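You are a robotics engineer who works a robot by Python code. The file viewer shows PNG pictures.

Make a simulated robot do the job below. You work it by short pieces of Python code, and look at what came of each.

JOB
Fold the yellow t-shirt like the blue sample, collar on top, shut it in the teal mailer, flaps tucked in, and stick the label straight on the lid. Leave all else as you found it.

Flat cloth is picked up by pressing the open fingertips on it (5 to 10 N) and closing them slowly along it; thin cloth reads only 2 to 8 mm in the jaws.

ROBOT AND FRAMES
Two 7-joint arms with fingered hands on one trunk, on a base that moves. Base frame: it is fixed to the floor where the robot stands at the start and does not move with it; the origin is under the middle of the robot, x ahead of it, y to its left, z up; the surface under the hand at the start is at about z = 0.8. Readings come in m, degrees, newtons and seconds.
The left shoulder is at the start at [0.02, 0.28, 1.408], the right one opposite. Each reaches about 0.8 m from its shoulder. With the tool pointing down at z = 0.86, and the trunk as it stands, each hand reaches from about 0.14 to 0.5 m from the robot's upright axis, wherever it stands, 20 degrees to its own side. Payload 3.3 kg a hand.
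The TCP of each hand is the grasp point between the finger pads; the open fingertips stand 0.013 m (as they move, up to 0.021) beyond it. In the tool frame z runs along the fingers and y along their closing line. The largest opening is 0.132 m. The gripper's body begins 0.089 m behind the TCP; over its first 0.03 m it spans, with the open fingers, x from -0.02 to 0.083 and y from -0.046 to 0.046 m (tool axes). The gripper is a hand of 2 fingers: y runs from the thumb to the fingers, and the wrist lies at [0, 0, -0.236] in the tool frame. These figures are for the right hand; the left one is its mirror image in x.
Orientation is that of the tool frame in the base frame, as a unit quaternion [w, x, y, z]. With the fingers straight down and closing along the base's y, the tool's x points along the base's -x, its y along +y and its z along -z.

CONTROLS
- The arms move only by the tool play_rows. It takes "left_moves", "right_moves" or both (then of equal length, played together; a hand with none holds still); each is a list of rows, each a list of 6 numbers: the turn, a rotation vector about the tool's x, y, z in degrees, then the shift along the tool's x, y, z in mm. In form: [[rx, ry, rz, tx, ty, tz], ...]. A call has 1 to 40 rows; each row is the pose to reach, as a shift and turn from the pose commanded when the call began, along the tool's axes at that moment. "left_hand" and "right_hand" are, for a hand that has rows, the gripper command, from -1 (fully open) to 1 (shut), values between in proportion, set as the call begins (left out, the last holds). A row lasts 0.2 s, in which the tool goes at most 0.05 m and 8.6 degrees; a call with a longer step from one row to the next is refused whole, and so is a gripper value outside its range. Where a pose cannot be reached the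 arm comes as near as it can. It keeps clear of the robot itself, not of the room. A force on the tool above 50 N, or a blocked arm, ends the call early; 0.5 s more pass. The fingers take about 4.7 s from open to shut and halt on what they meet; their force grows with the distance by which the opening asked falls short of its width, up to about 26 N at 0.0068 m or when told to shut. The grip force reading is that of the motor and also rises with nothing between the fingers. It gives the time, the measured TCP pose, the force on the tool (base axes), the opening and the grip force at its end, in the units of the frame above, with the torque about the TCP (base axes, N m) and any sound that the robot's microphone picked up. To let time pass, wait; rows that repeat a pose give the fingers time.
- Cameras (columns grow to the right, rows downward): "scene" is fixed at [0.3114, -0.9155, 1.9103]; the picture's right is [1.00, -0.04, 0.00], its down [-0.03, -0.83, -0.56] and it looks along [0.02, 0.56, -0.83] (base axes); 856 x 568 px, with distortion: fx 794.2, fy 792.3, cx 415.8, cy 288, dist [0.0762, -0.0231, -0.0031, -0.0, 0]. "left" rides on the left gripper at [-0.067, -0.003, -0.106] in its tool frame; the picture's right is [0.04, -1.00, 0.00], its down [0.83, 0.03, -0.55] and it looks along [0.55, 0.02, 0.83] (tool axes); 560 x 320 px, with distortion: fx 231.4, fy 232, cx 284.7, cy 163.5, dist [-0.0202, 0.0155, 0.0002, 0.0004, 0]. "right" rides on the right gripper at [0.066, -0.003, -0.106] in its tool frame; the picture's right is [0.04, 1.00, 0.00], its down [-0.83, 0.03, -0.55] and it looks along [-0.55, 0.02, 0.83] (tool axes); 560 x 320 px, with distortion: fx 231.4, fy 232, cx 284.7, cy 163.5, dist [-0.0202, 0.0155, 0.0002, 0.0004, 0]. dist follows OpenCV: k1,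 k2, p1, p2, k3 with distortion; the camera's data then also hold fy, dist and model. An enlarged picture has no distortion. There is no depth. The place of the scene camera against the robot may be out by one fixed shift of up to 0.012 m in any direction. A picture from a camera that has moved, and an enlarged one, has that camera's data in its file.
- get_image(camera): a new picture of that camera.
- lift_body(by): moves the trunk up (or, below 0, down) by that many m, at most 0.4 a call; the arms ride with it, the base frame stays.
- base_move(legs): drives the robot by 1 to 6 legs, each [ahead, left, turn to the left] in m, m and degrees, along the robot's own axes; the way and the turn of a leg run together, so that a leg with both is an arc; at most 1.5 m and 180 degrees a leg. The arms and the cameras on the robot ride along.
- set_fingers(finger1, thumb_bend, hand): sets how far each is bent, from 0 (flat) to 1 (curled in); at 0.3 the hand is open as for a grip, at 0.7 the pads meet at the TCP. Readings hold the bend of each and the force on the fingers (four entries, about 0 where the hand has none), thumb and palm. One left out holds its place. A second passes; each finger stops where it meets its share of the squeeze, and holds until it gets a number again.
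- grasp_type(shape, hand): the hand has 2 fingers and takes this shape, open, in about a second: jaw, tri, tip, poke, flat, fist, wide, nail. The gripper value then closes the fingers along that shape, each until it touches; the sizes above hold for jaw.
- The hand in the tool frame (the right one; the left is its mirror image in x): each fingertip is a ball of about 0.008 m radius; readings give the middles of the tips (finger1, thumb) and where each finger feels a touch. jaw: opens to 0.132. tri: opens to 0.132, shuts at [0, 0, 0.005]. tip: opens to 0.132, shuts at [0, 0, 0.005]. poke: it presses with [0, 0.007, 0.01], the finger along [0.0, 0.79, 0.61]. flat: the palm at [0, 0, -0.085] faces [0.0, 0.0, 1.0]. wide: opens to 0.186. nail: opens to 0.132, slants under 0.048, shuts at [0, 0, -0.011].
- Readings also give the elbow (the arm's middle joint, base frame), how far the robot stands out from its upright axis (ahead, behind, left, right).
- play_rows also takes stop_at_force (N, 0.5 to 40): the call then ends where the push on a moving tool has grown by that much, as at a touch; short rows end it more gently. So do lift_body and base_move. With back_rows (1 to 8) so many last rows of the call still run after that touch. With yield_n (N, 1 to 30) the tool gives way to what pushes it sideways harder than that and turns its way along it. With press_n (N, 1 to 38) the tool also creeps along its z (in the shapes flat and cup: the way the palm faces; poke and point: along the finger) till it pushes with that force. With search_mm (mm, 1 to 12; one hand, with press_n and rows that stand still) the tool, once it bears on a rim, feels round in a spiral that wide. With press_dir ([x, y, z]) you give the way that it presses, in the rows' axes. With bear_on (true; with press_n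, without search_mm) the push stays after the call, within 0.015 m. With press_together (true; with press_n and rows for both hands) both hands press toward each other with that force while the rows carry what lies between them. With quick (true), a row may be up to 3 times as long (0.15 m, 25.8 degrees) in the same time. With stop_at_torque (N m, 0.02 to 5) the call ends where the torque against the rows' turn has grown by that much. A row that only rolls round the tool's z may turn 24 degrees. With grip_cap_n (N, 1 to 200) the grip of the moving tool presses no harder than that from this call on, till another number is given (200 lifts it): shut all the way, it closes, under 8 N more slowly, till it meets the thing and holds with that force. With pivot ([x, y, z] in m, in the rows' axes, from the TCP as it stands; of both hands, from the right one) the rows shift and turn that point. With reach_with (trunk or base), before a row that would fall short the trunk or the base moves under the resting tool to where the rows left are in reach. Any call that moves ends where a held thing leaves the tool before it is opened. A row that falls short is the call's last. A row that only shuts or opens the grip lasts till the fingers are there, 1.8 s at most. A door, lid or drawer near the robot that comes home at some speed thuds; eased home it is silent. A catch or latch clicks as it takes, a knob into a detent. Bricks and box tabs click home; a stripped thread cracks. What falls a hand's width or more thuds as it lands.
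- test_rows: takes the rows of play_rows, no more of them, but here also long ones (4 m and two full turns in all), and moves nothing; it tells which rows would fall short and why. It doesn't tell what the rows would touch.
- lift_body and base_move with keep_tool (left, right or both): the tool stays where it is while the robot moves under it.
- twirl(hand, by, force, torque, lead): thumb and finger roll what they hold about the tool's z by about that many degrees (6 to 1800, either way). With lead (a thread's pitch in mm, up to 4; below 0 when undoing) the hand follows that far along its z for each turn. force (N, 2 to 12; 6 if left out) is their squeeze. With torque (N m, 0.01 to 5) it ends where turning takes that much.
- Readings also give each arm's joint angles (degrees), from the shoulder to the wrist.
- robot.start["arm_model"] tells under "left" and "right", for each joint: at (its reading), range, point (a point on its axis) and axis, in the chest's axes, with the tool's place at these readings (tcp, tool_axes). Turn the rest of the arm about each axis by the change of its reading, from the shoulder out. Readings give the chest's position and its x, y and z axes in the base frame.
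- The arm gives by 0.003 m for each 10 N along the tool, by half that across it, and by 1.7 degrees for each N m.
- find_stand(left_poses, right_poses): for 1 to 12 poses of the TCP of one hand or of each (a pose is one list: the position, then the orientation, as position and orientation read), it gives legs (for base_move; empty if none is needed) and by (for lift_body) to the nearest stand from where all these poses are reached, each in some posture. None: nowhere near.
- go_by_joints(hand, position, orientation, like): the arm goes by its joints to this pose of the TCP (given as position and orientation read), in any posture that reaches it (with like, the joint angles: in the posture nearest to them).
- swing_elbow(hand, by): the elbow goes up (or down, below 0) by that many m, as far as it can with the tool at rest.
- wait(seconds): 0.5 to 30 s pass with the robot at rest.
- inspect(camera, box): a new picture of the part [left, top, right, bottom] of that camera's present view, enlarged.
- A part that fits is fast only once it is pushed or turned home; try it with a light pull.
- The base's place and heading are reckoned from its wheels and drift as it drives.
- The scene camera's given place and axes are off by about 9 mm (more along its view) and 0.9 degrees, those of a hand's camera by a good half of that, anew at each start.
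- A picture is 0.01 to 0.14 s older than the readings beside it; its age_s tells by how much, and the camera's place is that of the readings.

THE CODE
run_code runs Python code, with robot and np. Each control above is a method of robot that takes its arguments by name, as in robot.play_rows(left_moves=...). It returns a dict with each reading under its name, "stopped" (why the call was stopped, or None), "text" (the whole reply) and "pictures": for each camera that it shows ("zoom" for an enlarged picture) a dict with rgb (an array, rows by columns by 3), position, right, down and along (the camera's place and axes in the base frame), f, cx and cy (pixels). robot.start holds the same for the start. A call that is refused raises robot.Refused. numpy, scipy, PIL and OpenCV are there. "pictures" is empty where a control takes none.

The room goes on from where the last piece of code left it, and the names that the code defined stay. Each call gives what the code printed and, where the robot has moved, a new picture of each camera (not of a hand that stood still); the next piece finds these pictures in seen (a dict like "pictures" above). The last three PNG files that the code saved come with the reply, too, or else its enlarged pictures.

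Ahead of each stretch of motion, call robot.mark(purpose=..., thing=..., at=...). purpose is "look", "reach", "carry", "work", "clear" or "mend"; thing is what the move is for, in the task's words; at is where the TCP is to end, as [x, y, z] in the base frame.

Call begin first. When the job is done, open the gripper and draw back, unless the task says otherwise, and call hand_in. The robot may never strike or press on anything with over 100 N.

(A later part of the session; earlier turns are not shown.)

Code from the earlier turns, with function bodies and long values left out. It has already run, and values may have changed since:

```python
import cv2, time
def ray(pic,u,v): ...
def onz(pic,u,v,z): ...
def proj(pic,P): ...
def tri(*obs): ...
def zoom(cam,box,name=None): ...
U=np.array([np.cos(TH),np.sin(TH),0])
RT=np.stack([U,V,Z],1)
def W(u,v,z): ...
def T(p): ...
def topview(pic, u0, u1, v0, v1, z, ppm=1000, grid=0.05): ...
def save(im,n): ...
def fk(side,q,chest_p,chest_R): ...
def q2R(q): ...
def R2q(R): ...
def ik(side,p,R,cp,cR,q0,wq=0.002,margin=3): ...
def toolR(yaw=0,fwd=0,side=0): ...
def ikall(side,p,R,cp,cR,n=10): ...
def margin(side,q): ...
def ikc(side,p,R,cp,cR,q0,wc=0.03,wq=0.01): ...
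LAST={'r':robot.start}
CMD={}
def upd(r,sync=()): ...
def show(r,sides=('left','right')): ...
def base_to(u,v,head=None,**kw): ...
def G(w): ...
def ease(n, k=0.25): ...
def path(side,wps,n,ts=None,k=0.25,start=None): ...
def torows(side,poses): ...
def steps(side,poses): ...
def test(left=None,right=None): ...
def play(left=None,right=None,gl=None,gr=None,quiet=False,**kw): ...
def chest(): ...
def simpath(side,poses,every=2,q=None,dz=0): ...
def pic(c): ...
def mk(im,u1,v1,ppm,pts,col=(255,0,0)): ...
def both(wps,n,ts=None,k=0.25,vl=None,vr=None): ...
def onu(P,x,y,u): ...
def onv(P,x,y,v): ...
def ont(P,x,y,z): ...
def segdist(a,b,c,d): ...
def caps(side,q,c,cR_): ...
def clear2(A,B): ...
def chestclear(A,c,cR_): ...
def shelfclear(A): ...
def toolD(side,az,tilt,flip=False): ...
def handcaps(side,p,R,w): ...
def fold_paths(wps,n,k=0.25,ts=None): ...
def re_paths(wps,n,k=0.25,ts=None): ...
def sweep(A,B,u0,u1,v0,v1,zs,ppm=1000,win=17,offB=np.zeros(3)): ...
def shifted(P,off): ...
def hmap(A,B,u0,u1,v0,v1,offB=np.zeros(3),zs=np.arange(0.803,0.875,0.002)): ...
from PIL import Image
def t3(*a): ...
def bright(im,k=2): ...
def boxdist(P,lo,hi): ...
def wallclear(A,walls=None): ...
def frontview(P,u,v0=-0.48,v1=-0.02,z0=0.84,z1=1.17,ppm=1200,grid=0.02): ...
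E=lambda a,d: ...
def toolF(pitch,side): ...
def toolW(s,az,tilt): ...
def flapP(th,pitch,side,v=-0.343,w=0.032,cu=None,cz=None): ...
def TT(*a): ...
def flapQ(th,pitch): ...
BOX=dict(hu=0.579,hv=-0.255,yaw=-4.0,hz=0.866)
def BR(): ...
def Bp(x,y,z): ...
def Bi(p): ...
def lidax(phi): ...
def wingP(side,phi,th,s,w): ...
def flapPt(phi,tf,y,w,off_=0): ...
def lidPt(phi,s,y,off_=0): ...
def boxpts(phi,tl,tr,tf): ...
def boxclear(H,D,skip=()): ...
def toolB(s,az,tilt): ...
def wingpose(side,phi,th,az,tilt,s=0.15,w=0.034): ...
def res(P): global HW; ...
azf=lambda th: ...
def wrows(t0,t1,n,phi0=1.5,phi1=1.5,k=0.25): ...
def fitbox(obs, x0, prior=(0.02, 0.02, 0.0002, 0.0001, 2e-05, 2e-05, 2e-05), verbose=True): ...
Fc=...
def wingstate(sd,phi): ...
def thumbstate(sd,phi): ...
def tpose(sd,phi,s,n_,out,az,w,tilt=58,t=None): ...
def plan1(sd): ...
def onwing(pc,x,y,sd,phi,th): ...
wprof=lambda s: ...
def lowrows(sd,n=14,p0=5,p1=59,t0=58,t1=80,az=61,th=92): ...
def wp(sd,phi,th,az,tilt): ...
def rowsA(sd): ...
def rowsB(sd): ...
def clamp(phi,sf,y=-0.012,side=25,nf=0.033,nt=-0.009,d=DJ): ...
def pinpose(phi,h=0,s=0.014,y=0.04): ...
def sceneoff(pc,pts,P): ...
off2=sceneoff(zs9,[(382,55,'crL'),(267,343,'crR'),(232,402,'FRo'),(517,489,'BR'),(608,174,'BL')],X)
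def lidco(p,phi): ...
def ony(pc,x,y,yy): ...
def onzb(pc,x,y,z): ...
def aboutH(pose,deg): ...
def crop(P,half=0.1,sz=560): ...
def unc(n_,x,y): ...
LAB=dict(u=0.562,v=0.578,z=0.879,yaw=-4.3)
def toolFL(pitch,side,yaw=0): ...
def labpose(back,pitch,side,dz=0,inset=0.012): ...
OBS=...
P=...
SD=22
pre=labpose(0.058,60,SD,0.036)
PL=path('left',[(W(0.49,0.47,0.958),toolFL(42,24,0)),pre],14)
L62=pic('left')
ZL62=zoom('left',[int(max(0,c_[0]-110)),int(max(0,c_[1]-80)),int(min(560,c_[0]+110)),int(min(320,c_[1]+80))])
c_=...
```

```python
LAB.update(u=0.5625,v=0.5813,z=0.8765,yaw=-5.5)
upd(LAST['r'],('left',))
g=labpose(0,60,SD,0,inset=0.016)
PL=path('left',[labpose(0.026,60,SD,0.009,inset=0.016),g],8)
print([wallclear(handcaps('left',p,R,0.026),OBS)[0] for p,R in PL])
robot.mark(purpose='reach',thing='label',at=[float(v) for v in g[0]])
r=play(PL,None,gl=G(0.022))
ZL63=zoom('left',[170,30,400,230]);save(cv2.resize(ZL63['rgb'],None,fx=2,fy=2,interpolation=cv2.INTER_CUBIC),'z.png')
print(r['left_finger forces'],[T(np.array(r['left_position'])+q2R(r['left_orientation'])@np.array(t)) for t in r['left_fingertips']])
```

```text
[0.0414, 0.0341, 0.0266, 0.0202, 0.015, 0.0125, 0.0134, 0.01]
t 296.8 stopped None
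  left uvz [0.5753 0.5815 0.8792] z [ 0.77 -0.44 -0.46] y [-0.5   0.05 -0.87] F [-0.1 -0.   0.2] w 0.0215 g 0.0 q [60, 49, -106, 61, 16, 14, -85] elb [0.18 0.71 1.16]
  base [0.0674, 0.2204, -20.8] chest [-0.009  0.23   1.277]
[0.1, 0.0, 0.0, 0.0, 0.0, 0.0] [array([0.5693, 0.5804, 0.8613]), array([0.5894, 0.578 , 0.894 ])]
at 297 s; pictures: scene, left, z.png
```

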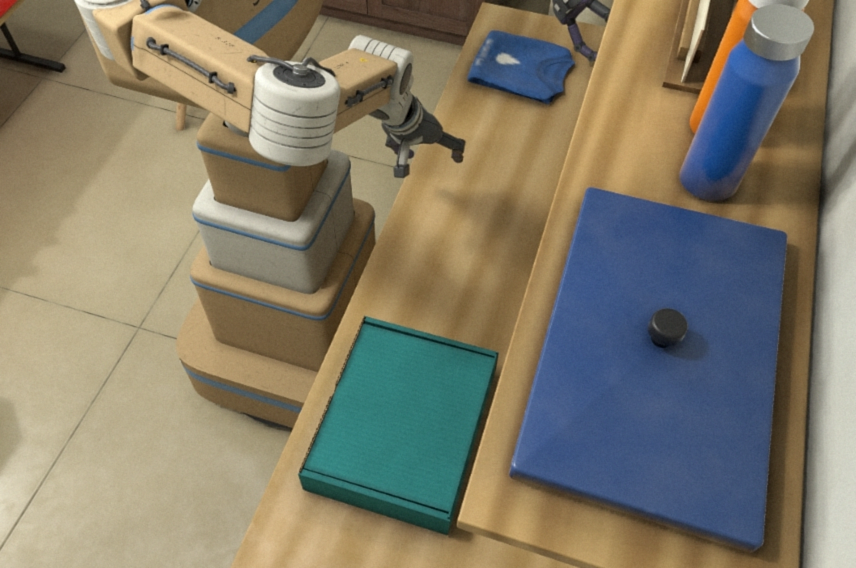

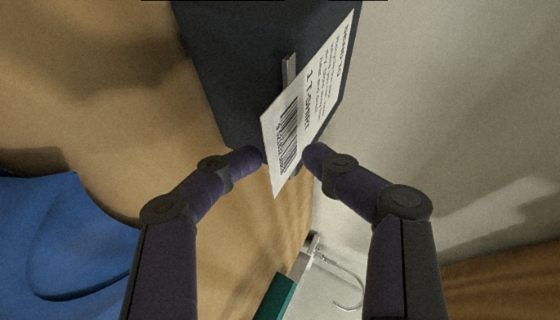

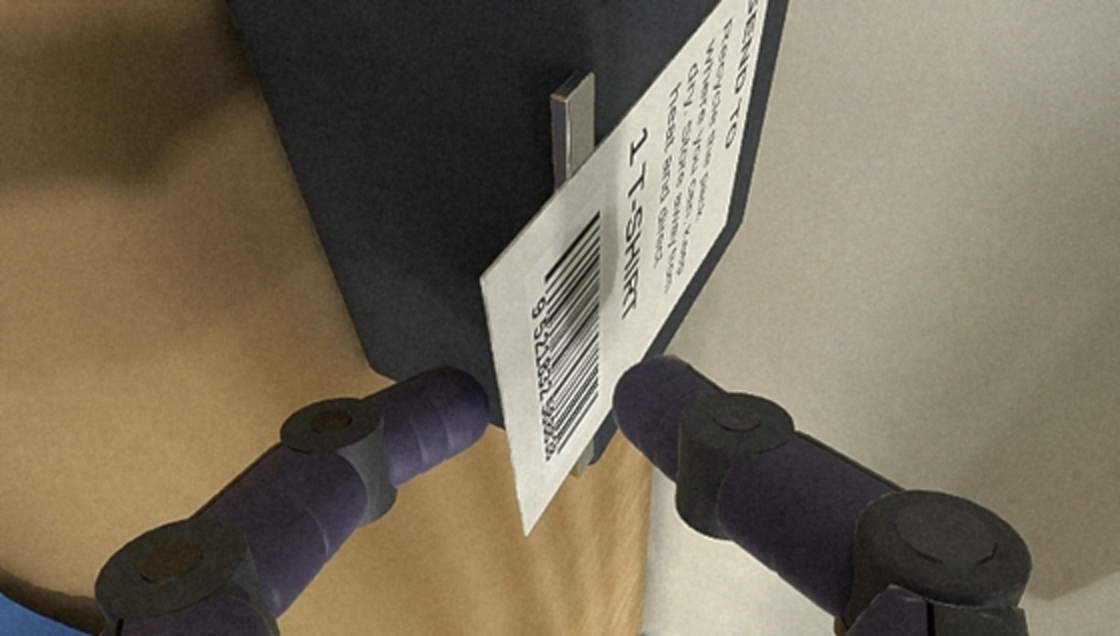

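```python
print('near-left',TT((ZL62,407/2,127/2),(ZL63,482/2,279/2)));print('near-right',TT((ZL62,449/2,566/2),(ZL63,526/2,535/2)));print('far-right',TT((ZL62,699/2,264/2),(ZL63,727/2,221/2)))
print('bar right',TT((ZL62,511/2,530/2),(ZL63,580/2,476/2)))
print(ont(ZL63,570/2,97/2,0.876))
```

```text
near-left (array([0.5721, 0.6131, 0.8716]), [0.0, 0.0])
near-right (array([0.5651, 0.5362, 0.8716]), [0.0001, 0.0001])
far-right (array([0.6842, 0.5217, 0.871 ]), [0.0002, 0.0002])
bar right (array([0.5882, 0.5232, 0.8715]), [0.0003, 0.0003])
[0.591  0.6289 0.876 ]
at 297 s; pictures: none, as the robot has not moved
```

```python
upd(LAST['r'],('left',));pl,Rl=CMD['left']
tips=np.array([pl+Rl@np.array(t) for t in LAST['r']['left_fingertips']])
px=proj(ZL63,tips)*2;dep=(tips-np.array(ZL63['position']))@np.array(ZL63['along']);print(px,ZL63['f']*2*0.008/dep,dep)
im=cv2.resize(ZL63['rgb'],None,fx=2,fy=2,interpolation=cv2.INTER_CUBIC);im=bright(im,1).copy()
for p_,d_ in zip(px,dep): cv2.circle(im,(int(p_[0]),int(p_[1])),int(ZL63['f']*2*0.008/d_),(255,0,0),1)
save(im,'z.png')
```

```text
[[456.7627 396.9176]
 [676.4411 384.8438]] [45.8558 45.7638] [0.1279 0.1282]
at 297 s; pictures: z.png
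```

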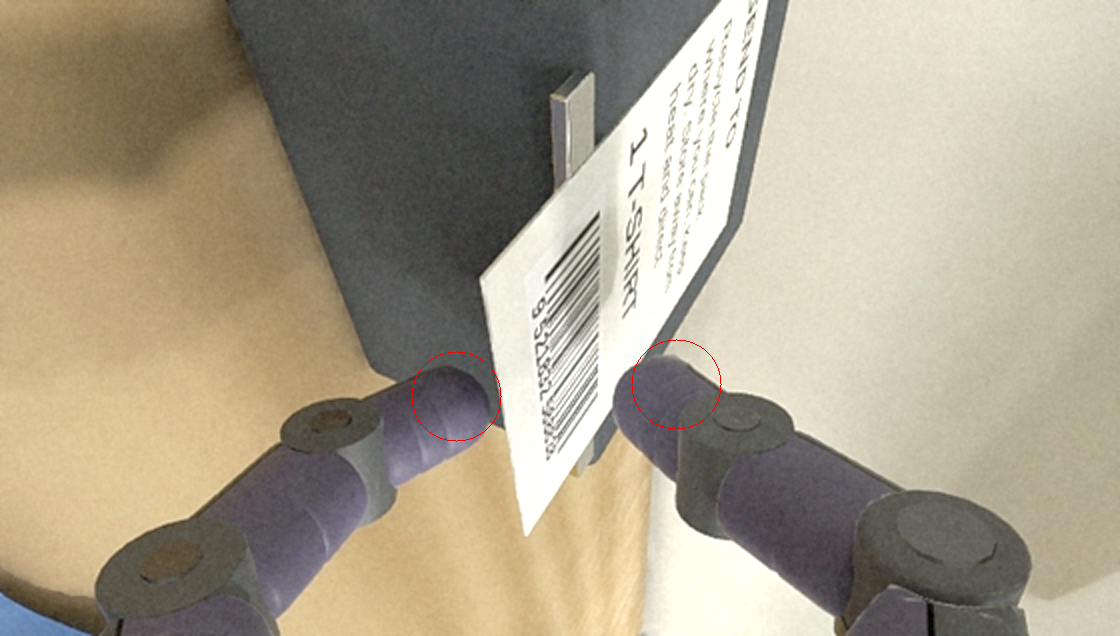

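```python
pe=pl+W(0.008,-0.0045,-0.005)
robot.mark(purpose='reach',thing='label',at=[float(v) for v in pe])
r=play(path('left',[(pe,Rl)],3,k=0),None)
r=play([CMD['left']]*2,None,gl=1,grip_cap_n=7)
print(r['left_finger forces'],[T(np.array(r['left_position'])+q2R(r['left_orientation'])@np.array(t)) for t in r['left_fingertips']])
ZL64=zoom('left',[170,0,400,230]);save(cv2.resize(ZL64['rgb'],None,fx=2,fy=2,interpolation=cv2.INTER_CUBIC),'z.png')
```

```text
t 297.8 stopped None
  left uvz [0.5834 0.5769 0.8739] z [ 0.77 -0.44 -0.46] y [-0.5   0.05 -0.87] F [0.  0.2 0.5] w 0.0215 g 0.0 q [59, 46, -105, 57, 16, 15, -84] elb [0.19 0.7  1.16]
  base [0.0674, 0.2204, -20.8] chest [-0.009  0.229  1.277]
t 299.3 stopped None
  left uvz [0.5836 0.5771 0.8747] z [ 0.77 -0.44 -0.46] y [-0.49  0.05 -0.87] F [ 1.4 -0.1  1.6] w 0.0031 g 6.1 q [59, 47, -105, 57, 16, 15, -84] elb [0.19 0.7  1.16]
  base [0.0675, 0.2204, -20.8] chest [-0.009  0.229  1.277]
[0.7, 0.1, 0.1, 0.1, 4.0, 0.0] [array([0.5842, 0.576 , 0.8684]), array([0.5919, 0.5743, 0.8815])]
at 299 s; pictures: scene, left, z.png
```

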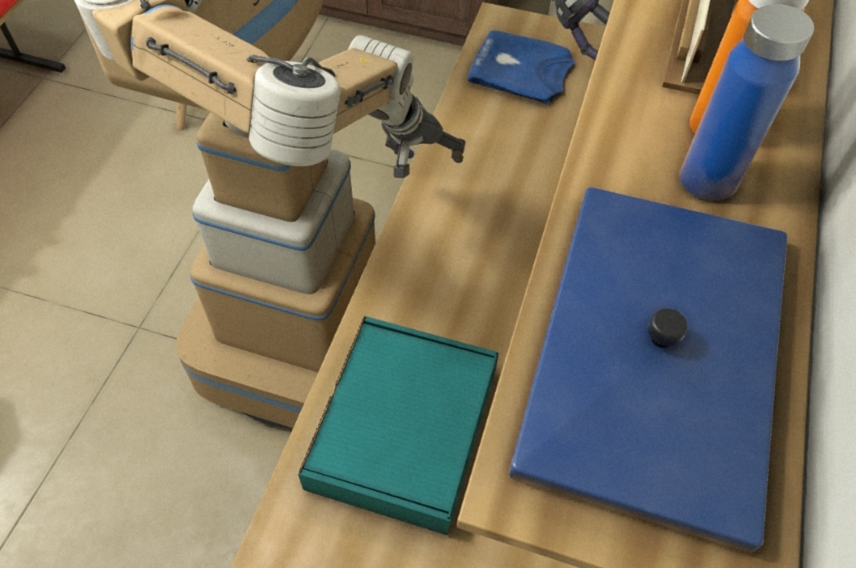

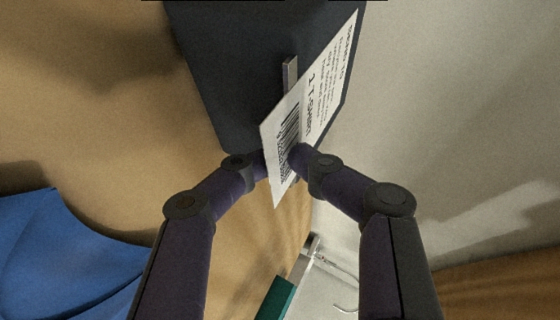

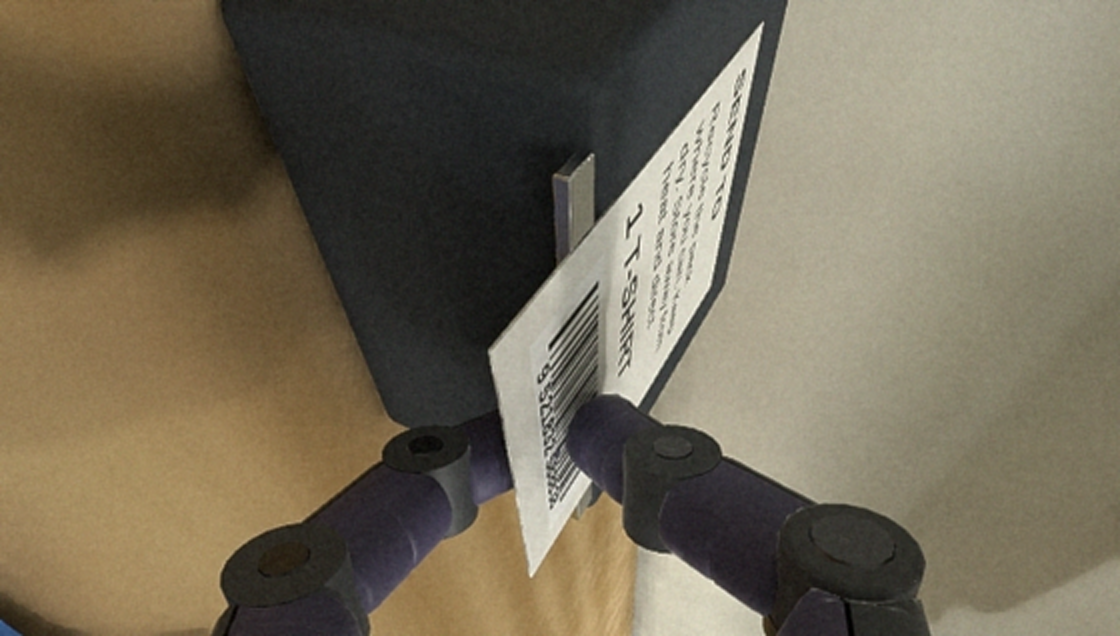

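```python
upd(r,('left',));pl,Rl=CMD['left']
pe=pl+W(-0.004,0,0.035)
robot.mark(purpose='carry',thing='label',at=[float(v) for v in pe])
r=play(path('left',[(pe,Rl)],7),None,grip_cap_n=10,stop_at_force=7)
print(r['left_finger forces'])
L65=pic('left');ZL65=zoom('left',[150,0,400,250]);save(cv2.resize(ZL65['rgb'],None,fx=2,fy=2,interpolation=cv2.INTER_CUBIC),'z.png')
ZR65=zoom('right',[130,160,260,260]);save(bright(ZR65['rgb']),'z2.png')
```

```text
t 301.2 stopped None
  left uvz [0.5797 0.5776 0.9091] z [ 0.77 -0.44 -0.46] y [-0.5   0.05 -0.87] F [-0.1  0.1  0. ] w 0.0 g 4.8 q [66, 52, -110, 68, 14, 10, -83] elb [0.19 0.72 1.19]
  base [0.0674, 0.2204, -20.8] chest [-0.009  0.23   1.276]
[3.7, 0.1, 0.0, 0.0, 3.0, 0.0]
at 301 s; pictures: scene, left, z.png, z2.png
```

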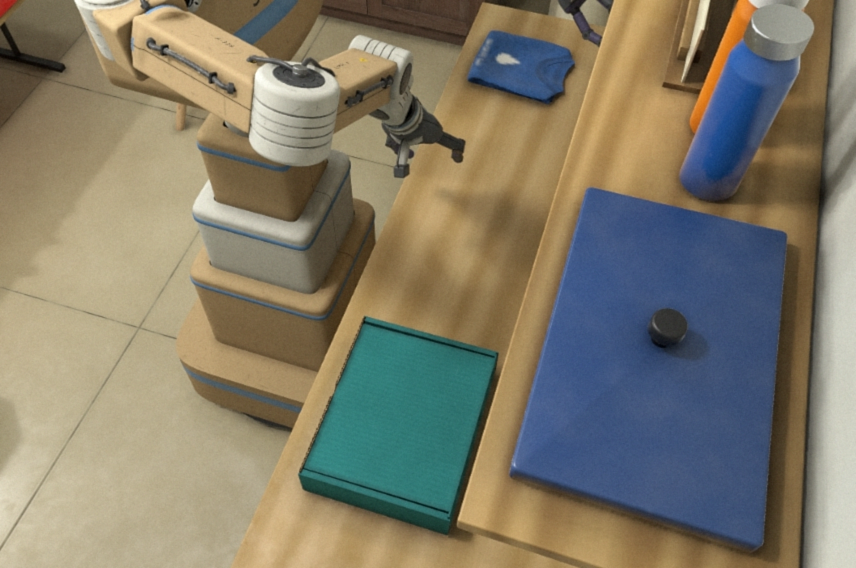

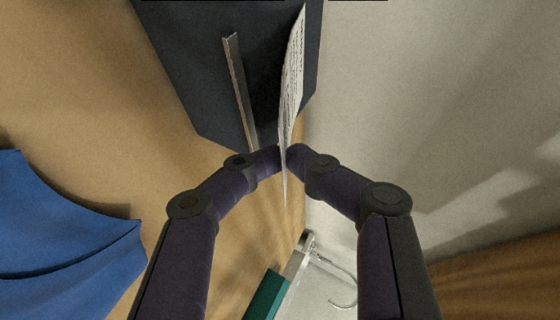

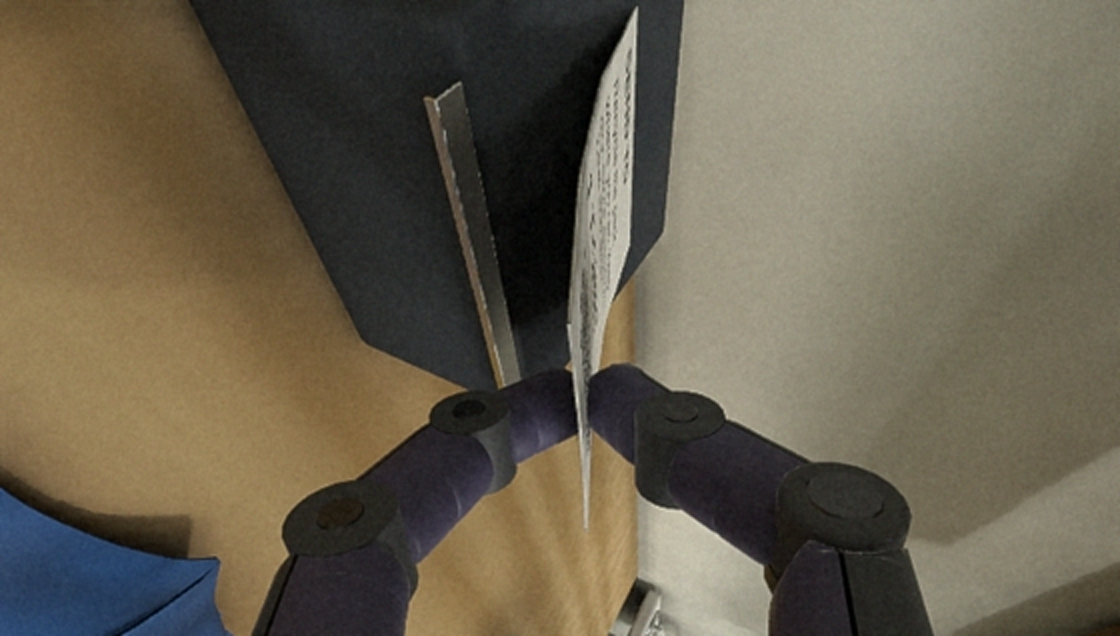

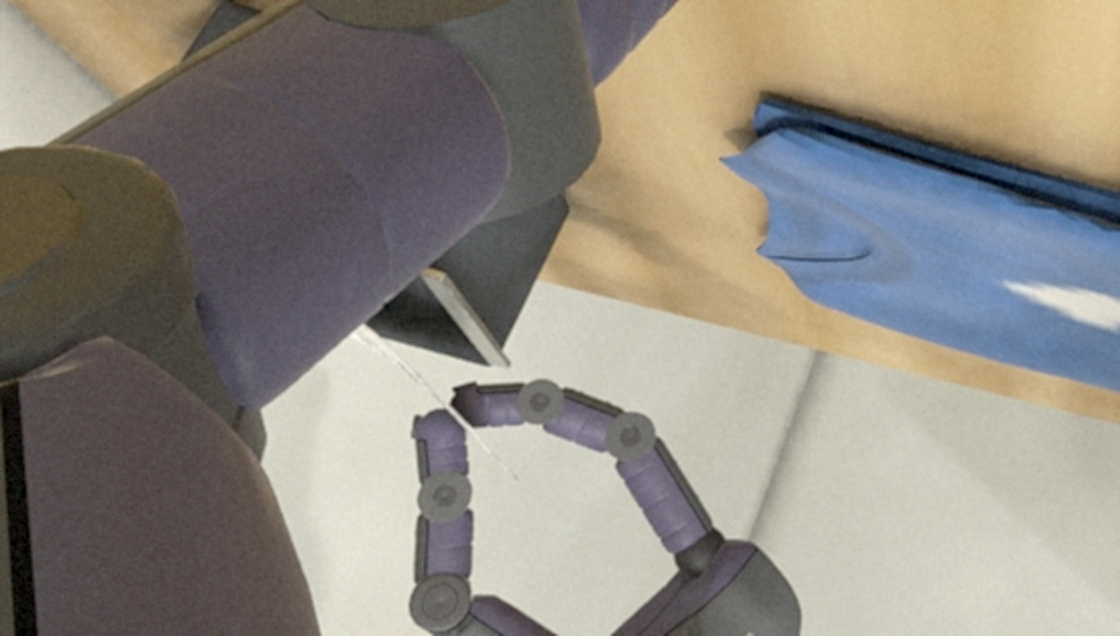

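```python
pl,Rl=CMD['left']
Rc_=toolFL(60,SD,0.3)
pe=W(0.44,0.56,0.985)
PL=path('left',[(pl+W(-0.012,0,0.04),Rl),(pe,Rc_)],10,ts=[1,2.6])
robot.mark(purpose='carry',thing='label',at=[float(v) for v in pe])
r=play(PL,None)
print(r['left_finger forces'])
L66=pic('left');ZL66=zoom('left',[130,0,430,270]);save(cv2.resize(ZL66['rgb'],None,fx=2,fy=2,interpolation=cv2.INTER_CUBIC),'z.png')
R66=pic('right');c_=proj(R66,(pe+0.04*U)[None])[0];print(c_)
ZR66=zoom('right',[int(c_[0]-60),int(min(c_[1]-45,230)),int(c_[0]+60),int(min(320,c_[1]+45))]);save(bright(ZR66['rgb']),'z2.png')
```

```text
t 303.7 stopped None
  left uvz [0.4402 0.5609 0.9849] z [ 0.8  -0.37 -0.46] y [-0.5  -0.   -0.87] F [0.1 0.1 0.5] w 0.0 g 4.4 q [70, 81, -112, 120, 13, -16, -95] elb [0.07 0.79 1.24]
  base [0.0675, 0.2204, -20.8] chest [-0.01   0.23   1.276]
[3.9, 0.0, 0.0, 0.0, 3.0, 0.0]
[208.358  272.3761]
at 304 s; pictures: scene, left, z.png, z2.png
```

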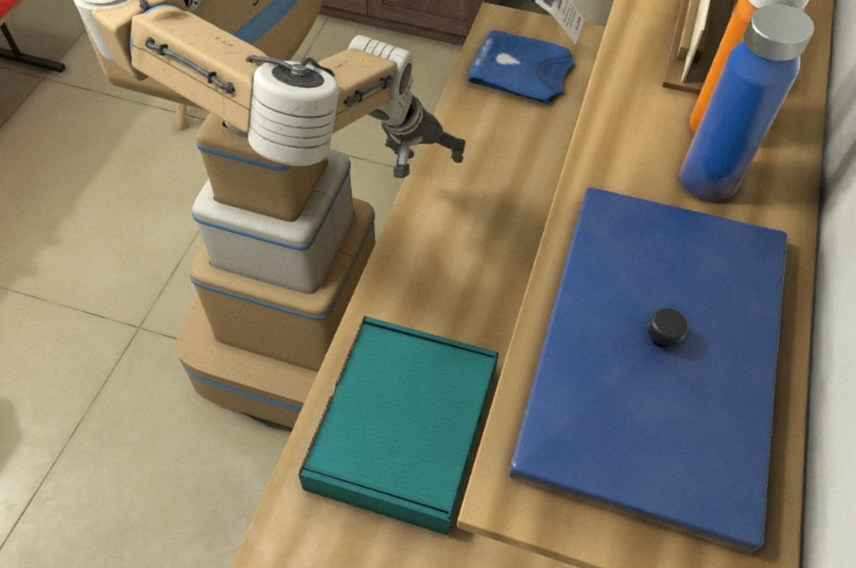

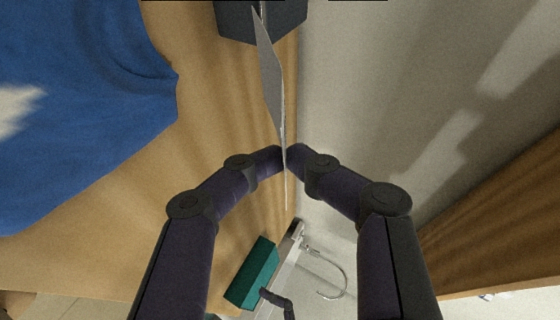

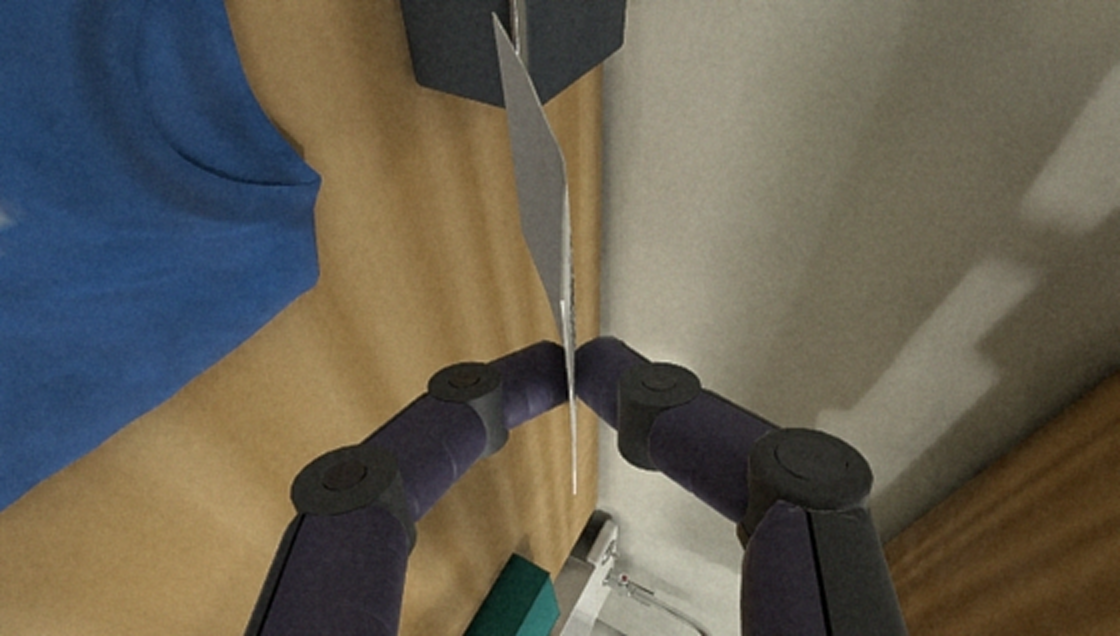

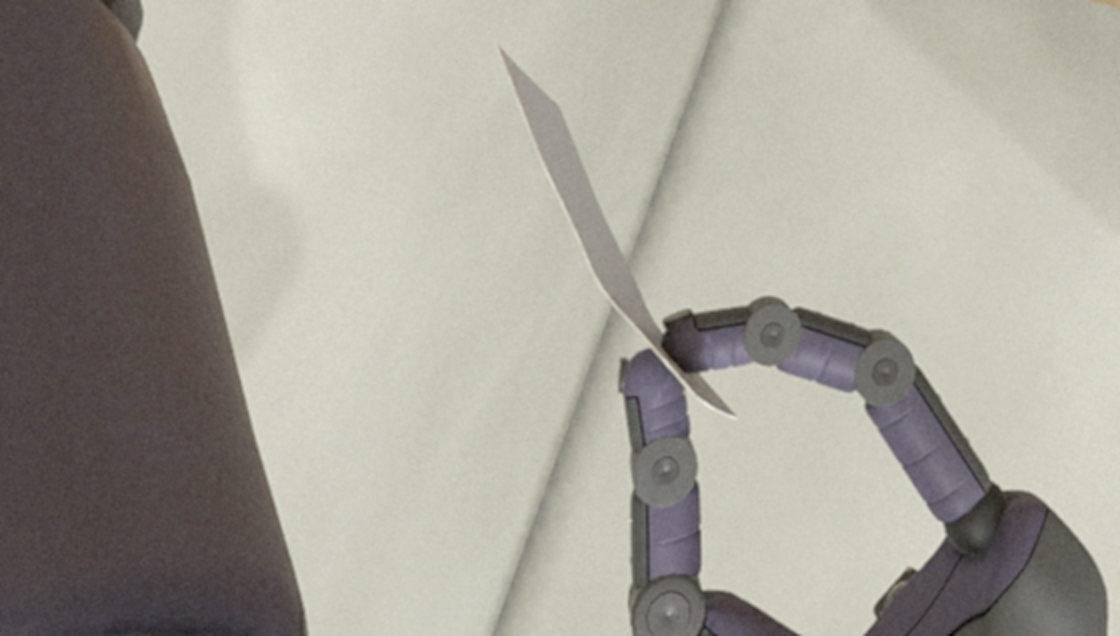

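```python
hovp=W(0.425,-0.265,0.965)
robot.mark(purpose='carry',thing='label',at=[float(v) for v in hovp])
r=base_to(-0.03,-0.26)
Rh=toolFL(60,SD,0.4)
PL=path('left',[(hovp,Rh)],12)
# right hand makes room and turns toward its pressing pose
pr,Rr=CMD['right'];eR=(W(0.465,-0.40,0.965),toolF(14,32))
PR=path('right',[eR],12)
test(PL,PR)
c,cR=chest();qL=simpath('left',PL,4);qR=simpath('right',PR,6)
print([round(clear2(handcaps('left',*a,0.002),handcaps('right',*b,0.03))[0],3) for a,b in zip(PL,PR)],chestclear(caps('left',qL,c,cR),c,cR))
```

```text
leg [-0.0147, -0.4901, 0.3651]
t 306.7 stopped None
  left uvz [0.4196 0.0733 0.9849] z [ 0.81 -0.37 -0.47] y [-0.5  -0.   -0.87] F [-0.  -0.2  0.4] w 0.0 g 4.5 q [70, 81, -112, 120, 12, -16, -95] elb [0.05 0.3  1.24]
  right uvz [ 0.3326 -0.3344  0.9425] z [ 0.18  0.42 -0.89] y [-0.98 -0.01 -0.21] F [-0.3  0.4  0.7] w 0.0686 g 0.0 q [97, 27, -115, 116, -41, -14, -10] elb [ 0.26 -0.65  1.3 ]
  base [-0.126, -0.2329, -20.1] chest [-0.028 -0.26   1.276]
L steps (np.float64(0.0345), np.float64(0.0))
R steps (np.float64(0.0152), np.float64(0.7))
every row is in reach
left fingertips at the last pose, as now bent (base frame): [[0.306, -0.399, 0.959], [0.312, -0.402, 0.97]]
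right fingertips at the last pose, as now bent (base frame): [[0.259, -0.523, 0.951], [0.336, -0.552, 0.972]]
   3 [ 0.421 -0.027  0.979] [  67   64 -111  125   20  -38  -99] err 0.000 0.0 elb [0.12 0.27 1.2 ] j5 [0.2  0.12 1.1 ]
   7 [ 0.423 -0.165  0.971] [  62   37 -109  120   30  -59 -106] err 0.000 0.0 elb [0.2  0.18 1.15] j5 [ 0.21 -0.01  1.07]
   11 [ 0.425 -0.265  0.965] [  56   17 -103  107   31  -66 -111] err 0.000 0.0 elb [0.22 0.08 1.11] j5 [ 0.22 -0.11  1.06]
   5 [ 0.399 -0.367  0.954] [  96   33 -115  103  -36    0  -25] err 0.000 0.0 elb [ 0.25 -0.67  1.29] j5 [ 0.34 -0.51  1.22]
   11 [ 0.465 -0.4    0.965] [  96   33 -116   86  -33   14  -35] err 0.000 0.0 elb [ 0.25 -0.68  1.29] j5 [ 0.39 -0.55  1.22]
[np.float64(0.382), np.float64(0.363), np.float64(0.335), np.float64(0.306), np.float64(0.277), np.float64(0.249), np.float64(0.222), np.float64(0.195), np.float64(0.166), np.float64(0.14), np.float64(0.122), np.float64(0.114)] (np.float64(0.0556092511819276), 'w6')
at 307 s; pictures: scene, right, left
```

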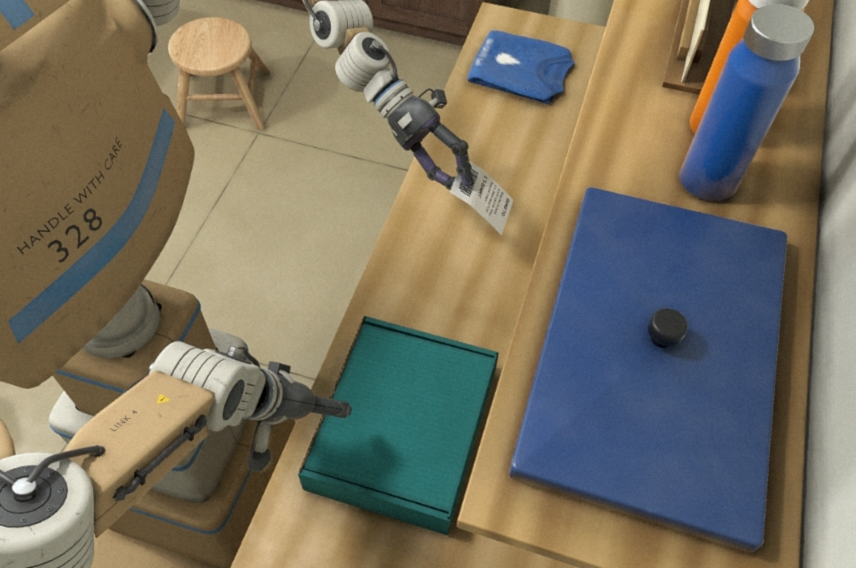

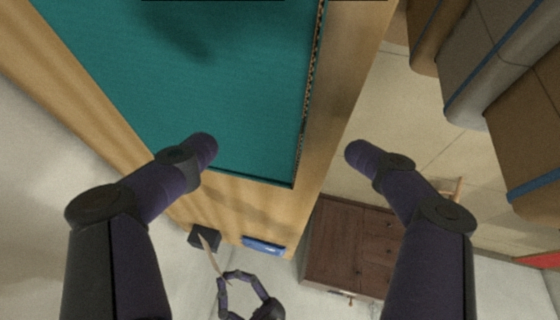

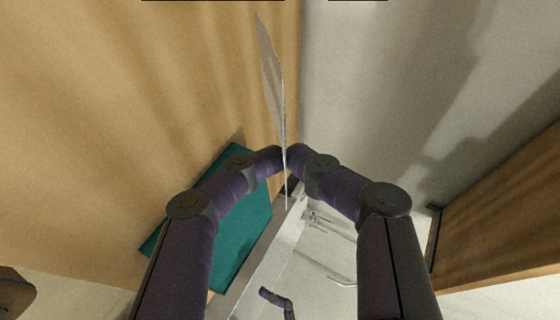

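```python
import inspect as _i
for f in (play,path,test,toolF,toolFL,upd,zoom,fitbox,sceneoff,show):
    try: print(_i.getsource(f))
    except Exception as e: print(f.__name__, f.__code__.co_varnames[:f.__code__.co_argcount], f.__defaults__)
print(np.round(np.array(PL),1)); print(np.round(np.array(PR),1))
r=robot.get_image(camera='scene')
P=r['pictures']['scene']
from PIL import Image
Image.fromarray(P['rgb']).save('s0.png')
r=robot.get_image(camera='left'); Image.fromarray(r['pictures']['left']['rgb']).save('l0.png')
r=robot.get_image(camera='right'); Image.fromarray(r['pictures']['right']['rgb']).save('r0.png')
```

```text
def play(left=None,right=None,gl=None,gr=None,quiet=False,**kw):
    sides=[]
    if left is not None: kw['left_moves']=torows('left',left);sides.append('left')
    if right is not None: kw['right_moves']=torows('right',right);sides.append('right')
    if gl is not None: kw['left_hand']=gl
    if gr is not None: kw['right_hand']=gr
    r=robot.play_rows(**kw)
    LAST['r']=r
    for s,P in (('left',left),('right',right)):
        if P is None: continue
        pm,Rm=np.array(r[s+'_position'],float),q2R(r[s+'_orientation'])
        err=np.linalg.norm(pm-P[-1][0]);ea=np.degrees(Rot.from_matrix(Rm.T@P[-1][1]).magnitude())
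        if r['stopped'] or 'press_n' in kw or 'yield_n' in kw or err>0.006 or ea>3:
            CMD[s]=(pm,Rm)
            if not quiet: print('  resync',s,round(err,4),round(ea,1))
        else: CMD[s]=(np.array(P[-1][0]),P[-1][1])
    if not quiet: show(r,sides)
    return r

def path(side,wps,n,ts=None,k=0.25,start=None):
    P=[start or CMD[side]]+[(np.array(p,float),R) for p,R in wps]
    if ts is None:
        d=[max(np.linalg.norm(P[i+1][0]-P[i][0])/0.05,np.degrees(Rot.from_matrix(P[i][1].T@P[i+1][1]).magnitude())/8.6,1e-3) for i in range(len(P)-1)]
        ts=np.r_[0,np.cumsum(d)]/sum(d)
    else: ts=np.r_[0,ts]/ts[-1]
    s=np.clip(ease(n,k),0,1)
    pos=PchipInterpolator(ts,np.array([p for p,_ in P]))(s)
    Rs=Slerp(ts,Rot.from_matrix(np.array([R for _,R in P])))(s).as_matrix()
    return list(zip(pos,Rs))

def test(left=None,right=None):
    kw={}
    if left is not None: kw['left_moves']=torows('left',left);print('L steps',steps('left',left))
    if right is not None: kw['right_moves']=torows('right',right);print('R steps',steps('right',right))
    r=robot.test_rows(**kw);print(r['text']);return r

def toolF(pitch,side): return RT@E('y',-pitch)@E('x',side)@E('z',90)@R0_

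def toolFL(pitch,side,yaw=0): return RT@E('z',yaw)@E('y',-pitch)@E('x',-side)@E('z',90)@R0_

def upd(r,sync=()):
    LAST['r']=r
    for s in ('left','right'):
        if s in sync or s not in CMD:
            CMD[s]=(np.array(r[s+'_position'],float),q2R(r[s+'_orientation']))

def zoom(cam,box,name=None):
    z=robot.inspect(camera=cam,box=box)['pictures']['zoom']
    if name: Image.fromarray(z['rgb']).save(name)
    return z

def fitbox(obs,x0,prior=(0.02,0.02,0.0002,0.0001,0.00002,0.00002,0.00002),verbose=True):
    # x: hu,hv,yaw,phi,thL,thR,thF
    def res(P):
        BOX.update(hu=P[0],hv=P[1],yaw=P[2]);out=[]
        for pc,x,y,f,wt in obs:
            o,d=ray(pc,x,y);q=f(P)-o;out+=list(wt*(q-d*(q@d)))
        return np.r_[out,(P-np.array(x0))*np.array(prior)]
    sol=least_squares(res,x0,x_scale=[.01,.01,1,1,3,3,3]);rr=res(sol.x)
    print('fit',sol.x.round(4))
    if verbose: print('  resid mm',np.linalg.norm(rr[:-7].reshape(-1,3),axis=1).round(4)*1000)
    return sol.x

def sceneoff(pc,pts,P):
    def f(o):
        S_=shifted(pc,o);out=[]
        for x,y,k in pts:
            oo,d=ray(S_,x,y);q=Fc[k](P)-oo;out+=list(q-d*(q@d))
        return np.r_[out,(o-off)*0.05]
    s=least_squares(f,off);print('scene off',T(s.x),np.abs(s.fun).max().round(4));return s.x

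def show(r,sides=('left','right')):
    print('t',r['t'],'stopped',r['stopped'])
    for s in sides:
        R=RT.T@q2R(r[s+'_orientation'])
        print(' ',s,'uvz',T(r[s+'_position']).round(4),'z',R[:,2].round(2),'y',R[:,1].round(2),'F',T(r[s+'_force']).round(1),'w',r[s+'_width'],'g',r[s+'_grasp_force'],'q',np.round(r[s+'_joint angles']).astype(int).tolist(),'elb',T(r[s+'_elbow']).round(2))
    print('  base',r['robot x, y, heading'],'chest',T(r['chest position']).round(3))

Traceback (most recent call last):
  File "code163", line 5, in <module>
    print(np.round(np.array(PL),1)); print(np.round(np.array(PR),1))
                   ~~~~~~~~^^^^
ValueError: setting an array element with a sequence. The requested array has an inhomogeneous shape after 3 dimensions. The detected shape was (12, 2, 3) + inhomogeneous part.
at 307 s; pictures: none, as the robot has not moved
```

```python
for (p,R),(q,S_) in zip(PL,PR): print(T(p).round(3),(RT.T@R)[:,2].round(2),T(q).round(3),(RT.T@S_)[:,2].round(2))
print(BOX, Fc.keys())
r=robot.get_image(camera='scene')
P=r['pictures']['scene']
Image.fromarray(P['rgb']).save('s0.png')
r=robot.get_image(camera='left'); Image.fromarray(r['pictures']['left']['rgb']).save('l0.png')
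r=robot.get_image(camera='right'); Image.fromarray(r['pictures']['right']['rgb']).save('r0.png')
```

```text
[0.42  0.062 0.984] [ 0.81 -0.37 -0.46] [ 0.337 -0.337  0.943] [ 0.18  0.43 -0.89]
[0.42  0.04  0.983] [ 0.81 -0.37 -0.46] [ 0.346 -0.341  0.945] [ 0.18  0.43 -0.88]
[0.421 0.007 0.981] [ 0.81 -0.37 -0.46] [ 0.358 -0.347  0.947] [ 0.19  0.44 -0.88]
[ 0.421 -0.027  0.979] [ 0.81 -0.37 -0.46] [ 0.372 -0.354  0.949] [ 0.19  0.46 -0.87]
[ 0.422 -0.061  0.977] [ 0.81 -0.37 -0.46] [ 0.385 -0.361  0.951] [ 0.19  0.47 -0.86]
[ 0.422 -0.096  0.975] [ 0.81 -0.37 -0.46] [ 0.399 -0.367  0.954] [ 0.19  0.48 -0.86]
[ 0.423 -0.13   0.973] [ 0.81 -0.37 -0.46] [ 0.412 -0.374  0.956] [ 0.2   0.49 -0.85]
[ 0.423 -0.165  0.971] [ 0.81 -0.37 -0.46] [ 0.426 -0.381  0.958] [ 0.2   0.5  -0.84]
[ 0.424 -0.199  0.969] [ 0.81 -0.37 -0.46] [ 0.439 -0.387  0.961] [ 0.2   0.51 -0.84]
[ 0.424 -0.232  0.967] [ 0.81 -0.37 -0.46] [ 0.452 -0.394  0.963] [ 0.2   0.52 -0.83]
[ 0.425 -0.254  0.966] [ 0.81 -0.37 -0.46] [ 0.461 -0.398  0.964] [ 0.2   0.53 -0.83]
[ 0.425 -0.265  0.965] [ 0.81 -0.37 -0.46] [ 0.465 -0.4    0.965] [ 0.21  0.53 -0.82]
{'hu': np.float64(0.5458902785577694), 'hv': np.float64(-0.2697841432446061), 'yaw': np.float64(0.3478082246656825), 'hz': 0.866} dict_keys(['wcL', 'wcR', 'wkL', 'wkR', 'crL', 'crR', 'hL', 'hR', 'FL', 'FR', 'BL', 'BR', 'FLo', 'FRo'])
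at 307 s; pictures: s0.png, l0.png, r0.png
```

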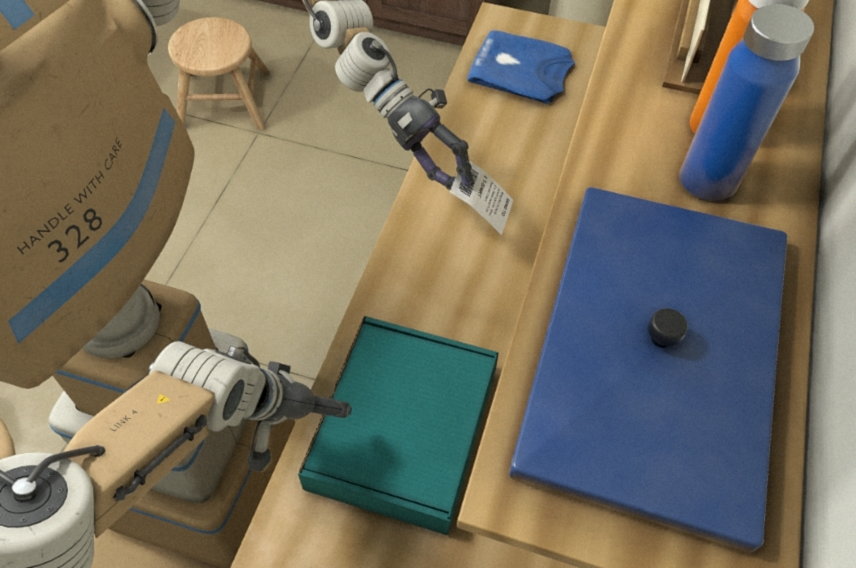

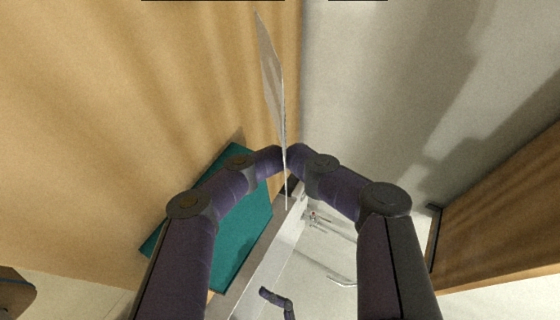

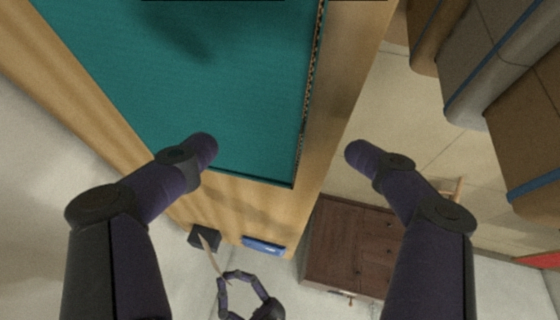

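```python
zl=zoom('scene',[420,140,540,250],'z1.png')
zb=zoom('scene',[285,300,515,545],'z2.png')
print(zl['rgb'].shape,zb['rgb'].shape)
SC0=P
```

```text
(569, 856, 3) (569, 856, 3)
at 307 s; pictures: z1.png, z2.png
```

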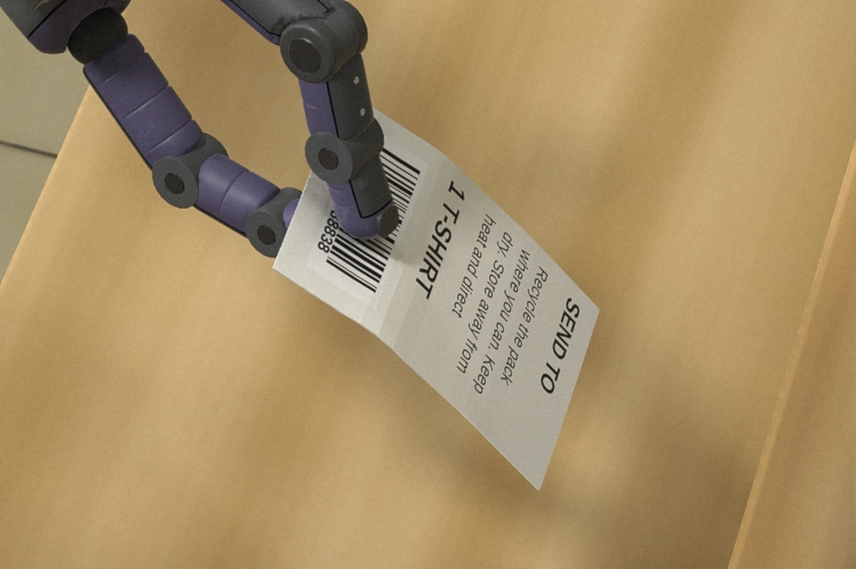

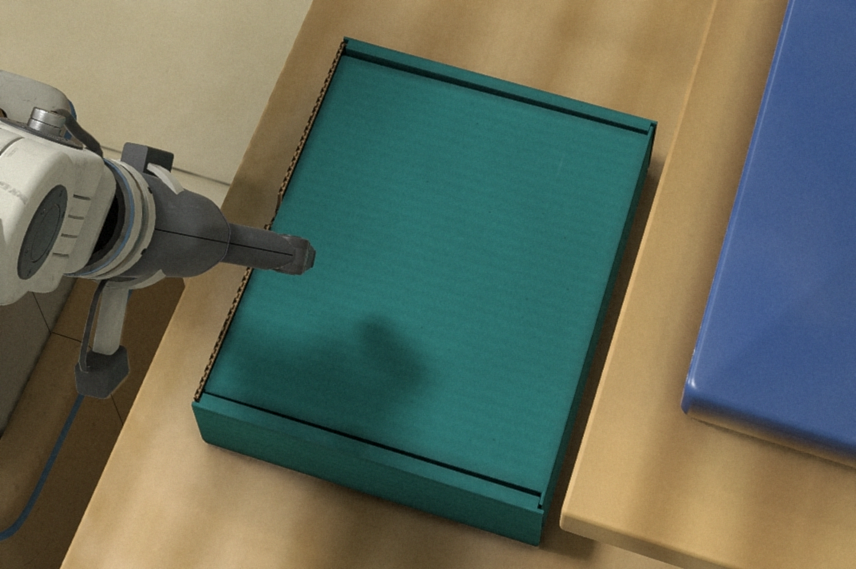

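```python
Zl=shifted(zl,off2);Zb=shifted(zb,off2)
print('off2',T(off2))
for n,(x,y) in dict(FLo=(345,38),BLo=(656,122),BRo=(542,514),FRo=(193,403)).items():
    print(n,T(onz(Zb,x,y,0.8675)).round(4))
def yawof(a,b):
    d=T(b-a);return np.degrees(np.arctan2(d[1],d[0])),np.linalg.norm(d)
c={n:onz(Zb,x,y,0.8675) for n,(x,y) in dict(FLo=(345,38),BLo=(656,122),BRo=(542,514),FRo=(193,403)).items()}
print(yawof(c['FLo'],c['BLo']),yawof(c['FRo'],c['BRo']),yawof(c['FRo'],c['FLo']),yawof(c['BRo'],c['BLo']))
for z in (0.91,0.92,0.93):
    a=onz(Zl,540,490,z);b=onz(Zl,599,308,z);print(z,T(a).round(4),T(b).round(4),yawof(a,b))
for z in (0.985,0.995):
    a=onz(Zl,274,267,z);b=onz(Zl,312,175,z);print(z,T(a).round(4),T(b).round(4),yawof(a,b))
for z in (0.975,0.98):
    a=onz(Zl,380,336,z);b=onz(Zl,450,160,z);print(z,T(a).round(4),T(b).round(4),yawof(a,b))
```

```text
off2 [0.0016 0.0093 0.0115]
FLo [ 0.3305 -0.1359  0.8675]
BLo [ 0.5461 -0.1335  0.8675]
BRo [ 0.55   -0.404   0.8675]
FRo [ 0.3332 -0.4049  0.8675]
(np.float64(0.6503581969156365), np.float64(0.21562679759534278)) (np.float64(0.23748054893051665), np.float64(0.2167371969648681)) (np.float64(90.57252034594578), np.float64(0.26898274231223224)) (np.float64(90.806937504849), np.float64(0.27054531519795777))
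0.91 [0.4984 0.0542 0.91  ] [0.4976 0.1319 0.91  ] (np.float64(90.56969387544993), np.float64(0.07771123188473901))
0.92 [0.4995 0.0464 0.92  ] [0.4988 0.1233 0.92  ] (np.float64(90.56969387544996), np.float64(0.07694319822794296))
0.93 [0.5007 0.0385 0.93  ] [0.4999 0.1147 0.93  ] (np.float64(90.56969387544994), np.float64(0.07617516457114647))
0.985 [0.4096 0.0526 0.985 ] [0.41   0.0916 0.985 ] (np.float64(89.46726474036137), np.float64(0.0389934137018012))
0.995 [0.4118 0.0441 0.995 ] [0.4121 0.0827 0.995 ] (np.float64(89.46726474036127), np.float64(0.038577182340648844))
0.975 [0.4454 0.0448 0.975 ] [0.4466 0.1197 0.975 ] (np.float64(89.12919230053633), np.float64(0.07482383477884035))
0.98 [0.4463 0.0407 0.98  ] [0.4474 0.1151 0.98  ] (np.float64(89.12919230053625), np.float64(0.07442870274267388))
at 307 s; pictures: none, as the robot has not moved
```

```python
robot.mark(purpose='carry',thing='label',at=W(0.425,-0.265,0.965).tolist())
r=play(left=PL,right=PR,gr=1)
zl=zoom('scene',[330,330,520,500],'z1.png')
```

```text
t 310.3 stopped None
  left uvz [ 0.4254 -0.2659  0.9648] z [ 0.8  -0.37 -0.47] y [-0.5  -0.   -0.86] F [ 0.2 -0.2  0.2] w 0.0 g 4.4 q [59, 18, -106, 108, 31, -67, -107] elb [0.23 0.08 1.12]
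  right uvz [ 0.4648 -0.4023  0.965 ] z [ 0.21  0.53 -0.82] y [-0.97  0.   -0.24] F [-0.3  0.5  0.8] w 0.0 g 3.5 q [96, 34, -114, 87, -34, 13, -35] elb [ 0.25 -0.68  1.29]
  base [-0.1259, -0.2328, -20.1] chest [-0.027 -0.264  1.276]
at 310 s; pictures: scene, right, left, z1.png
```

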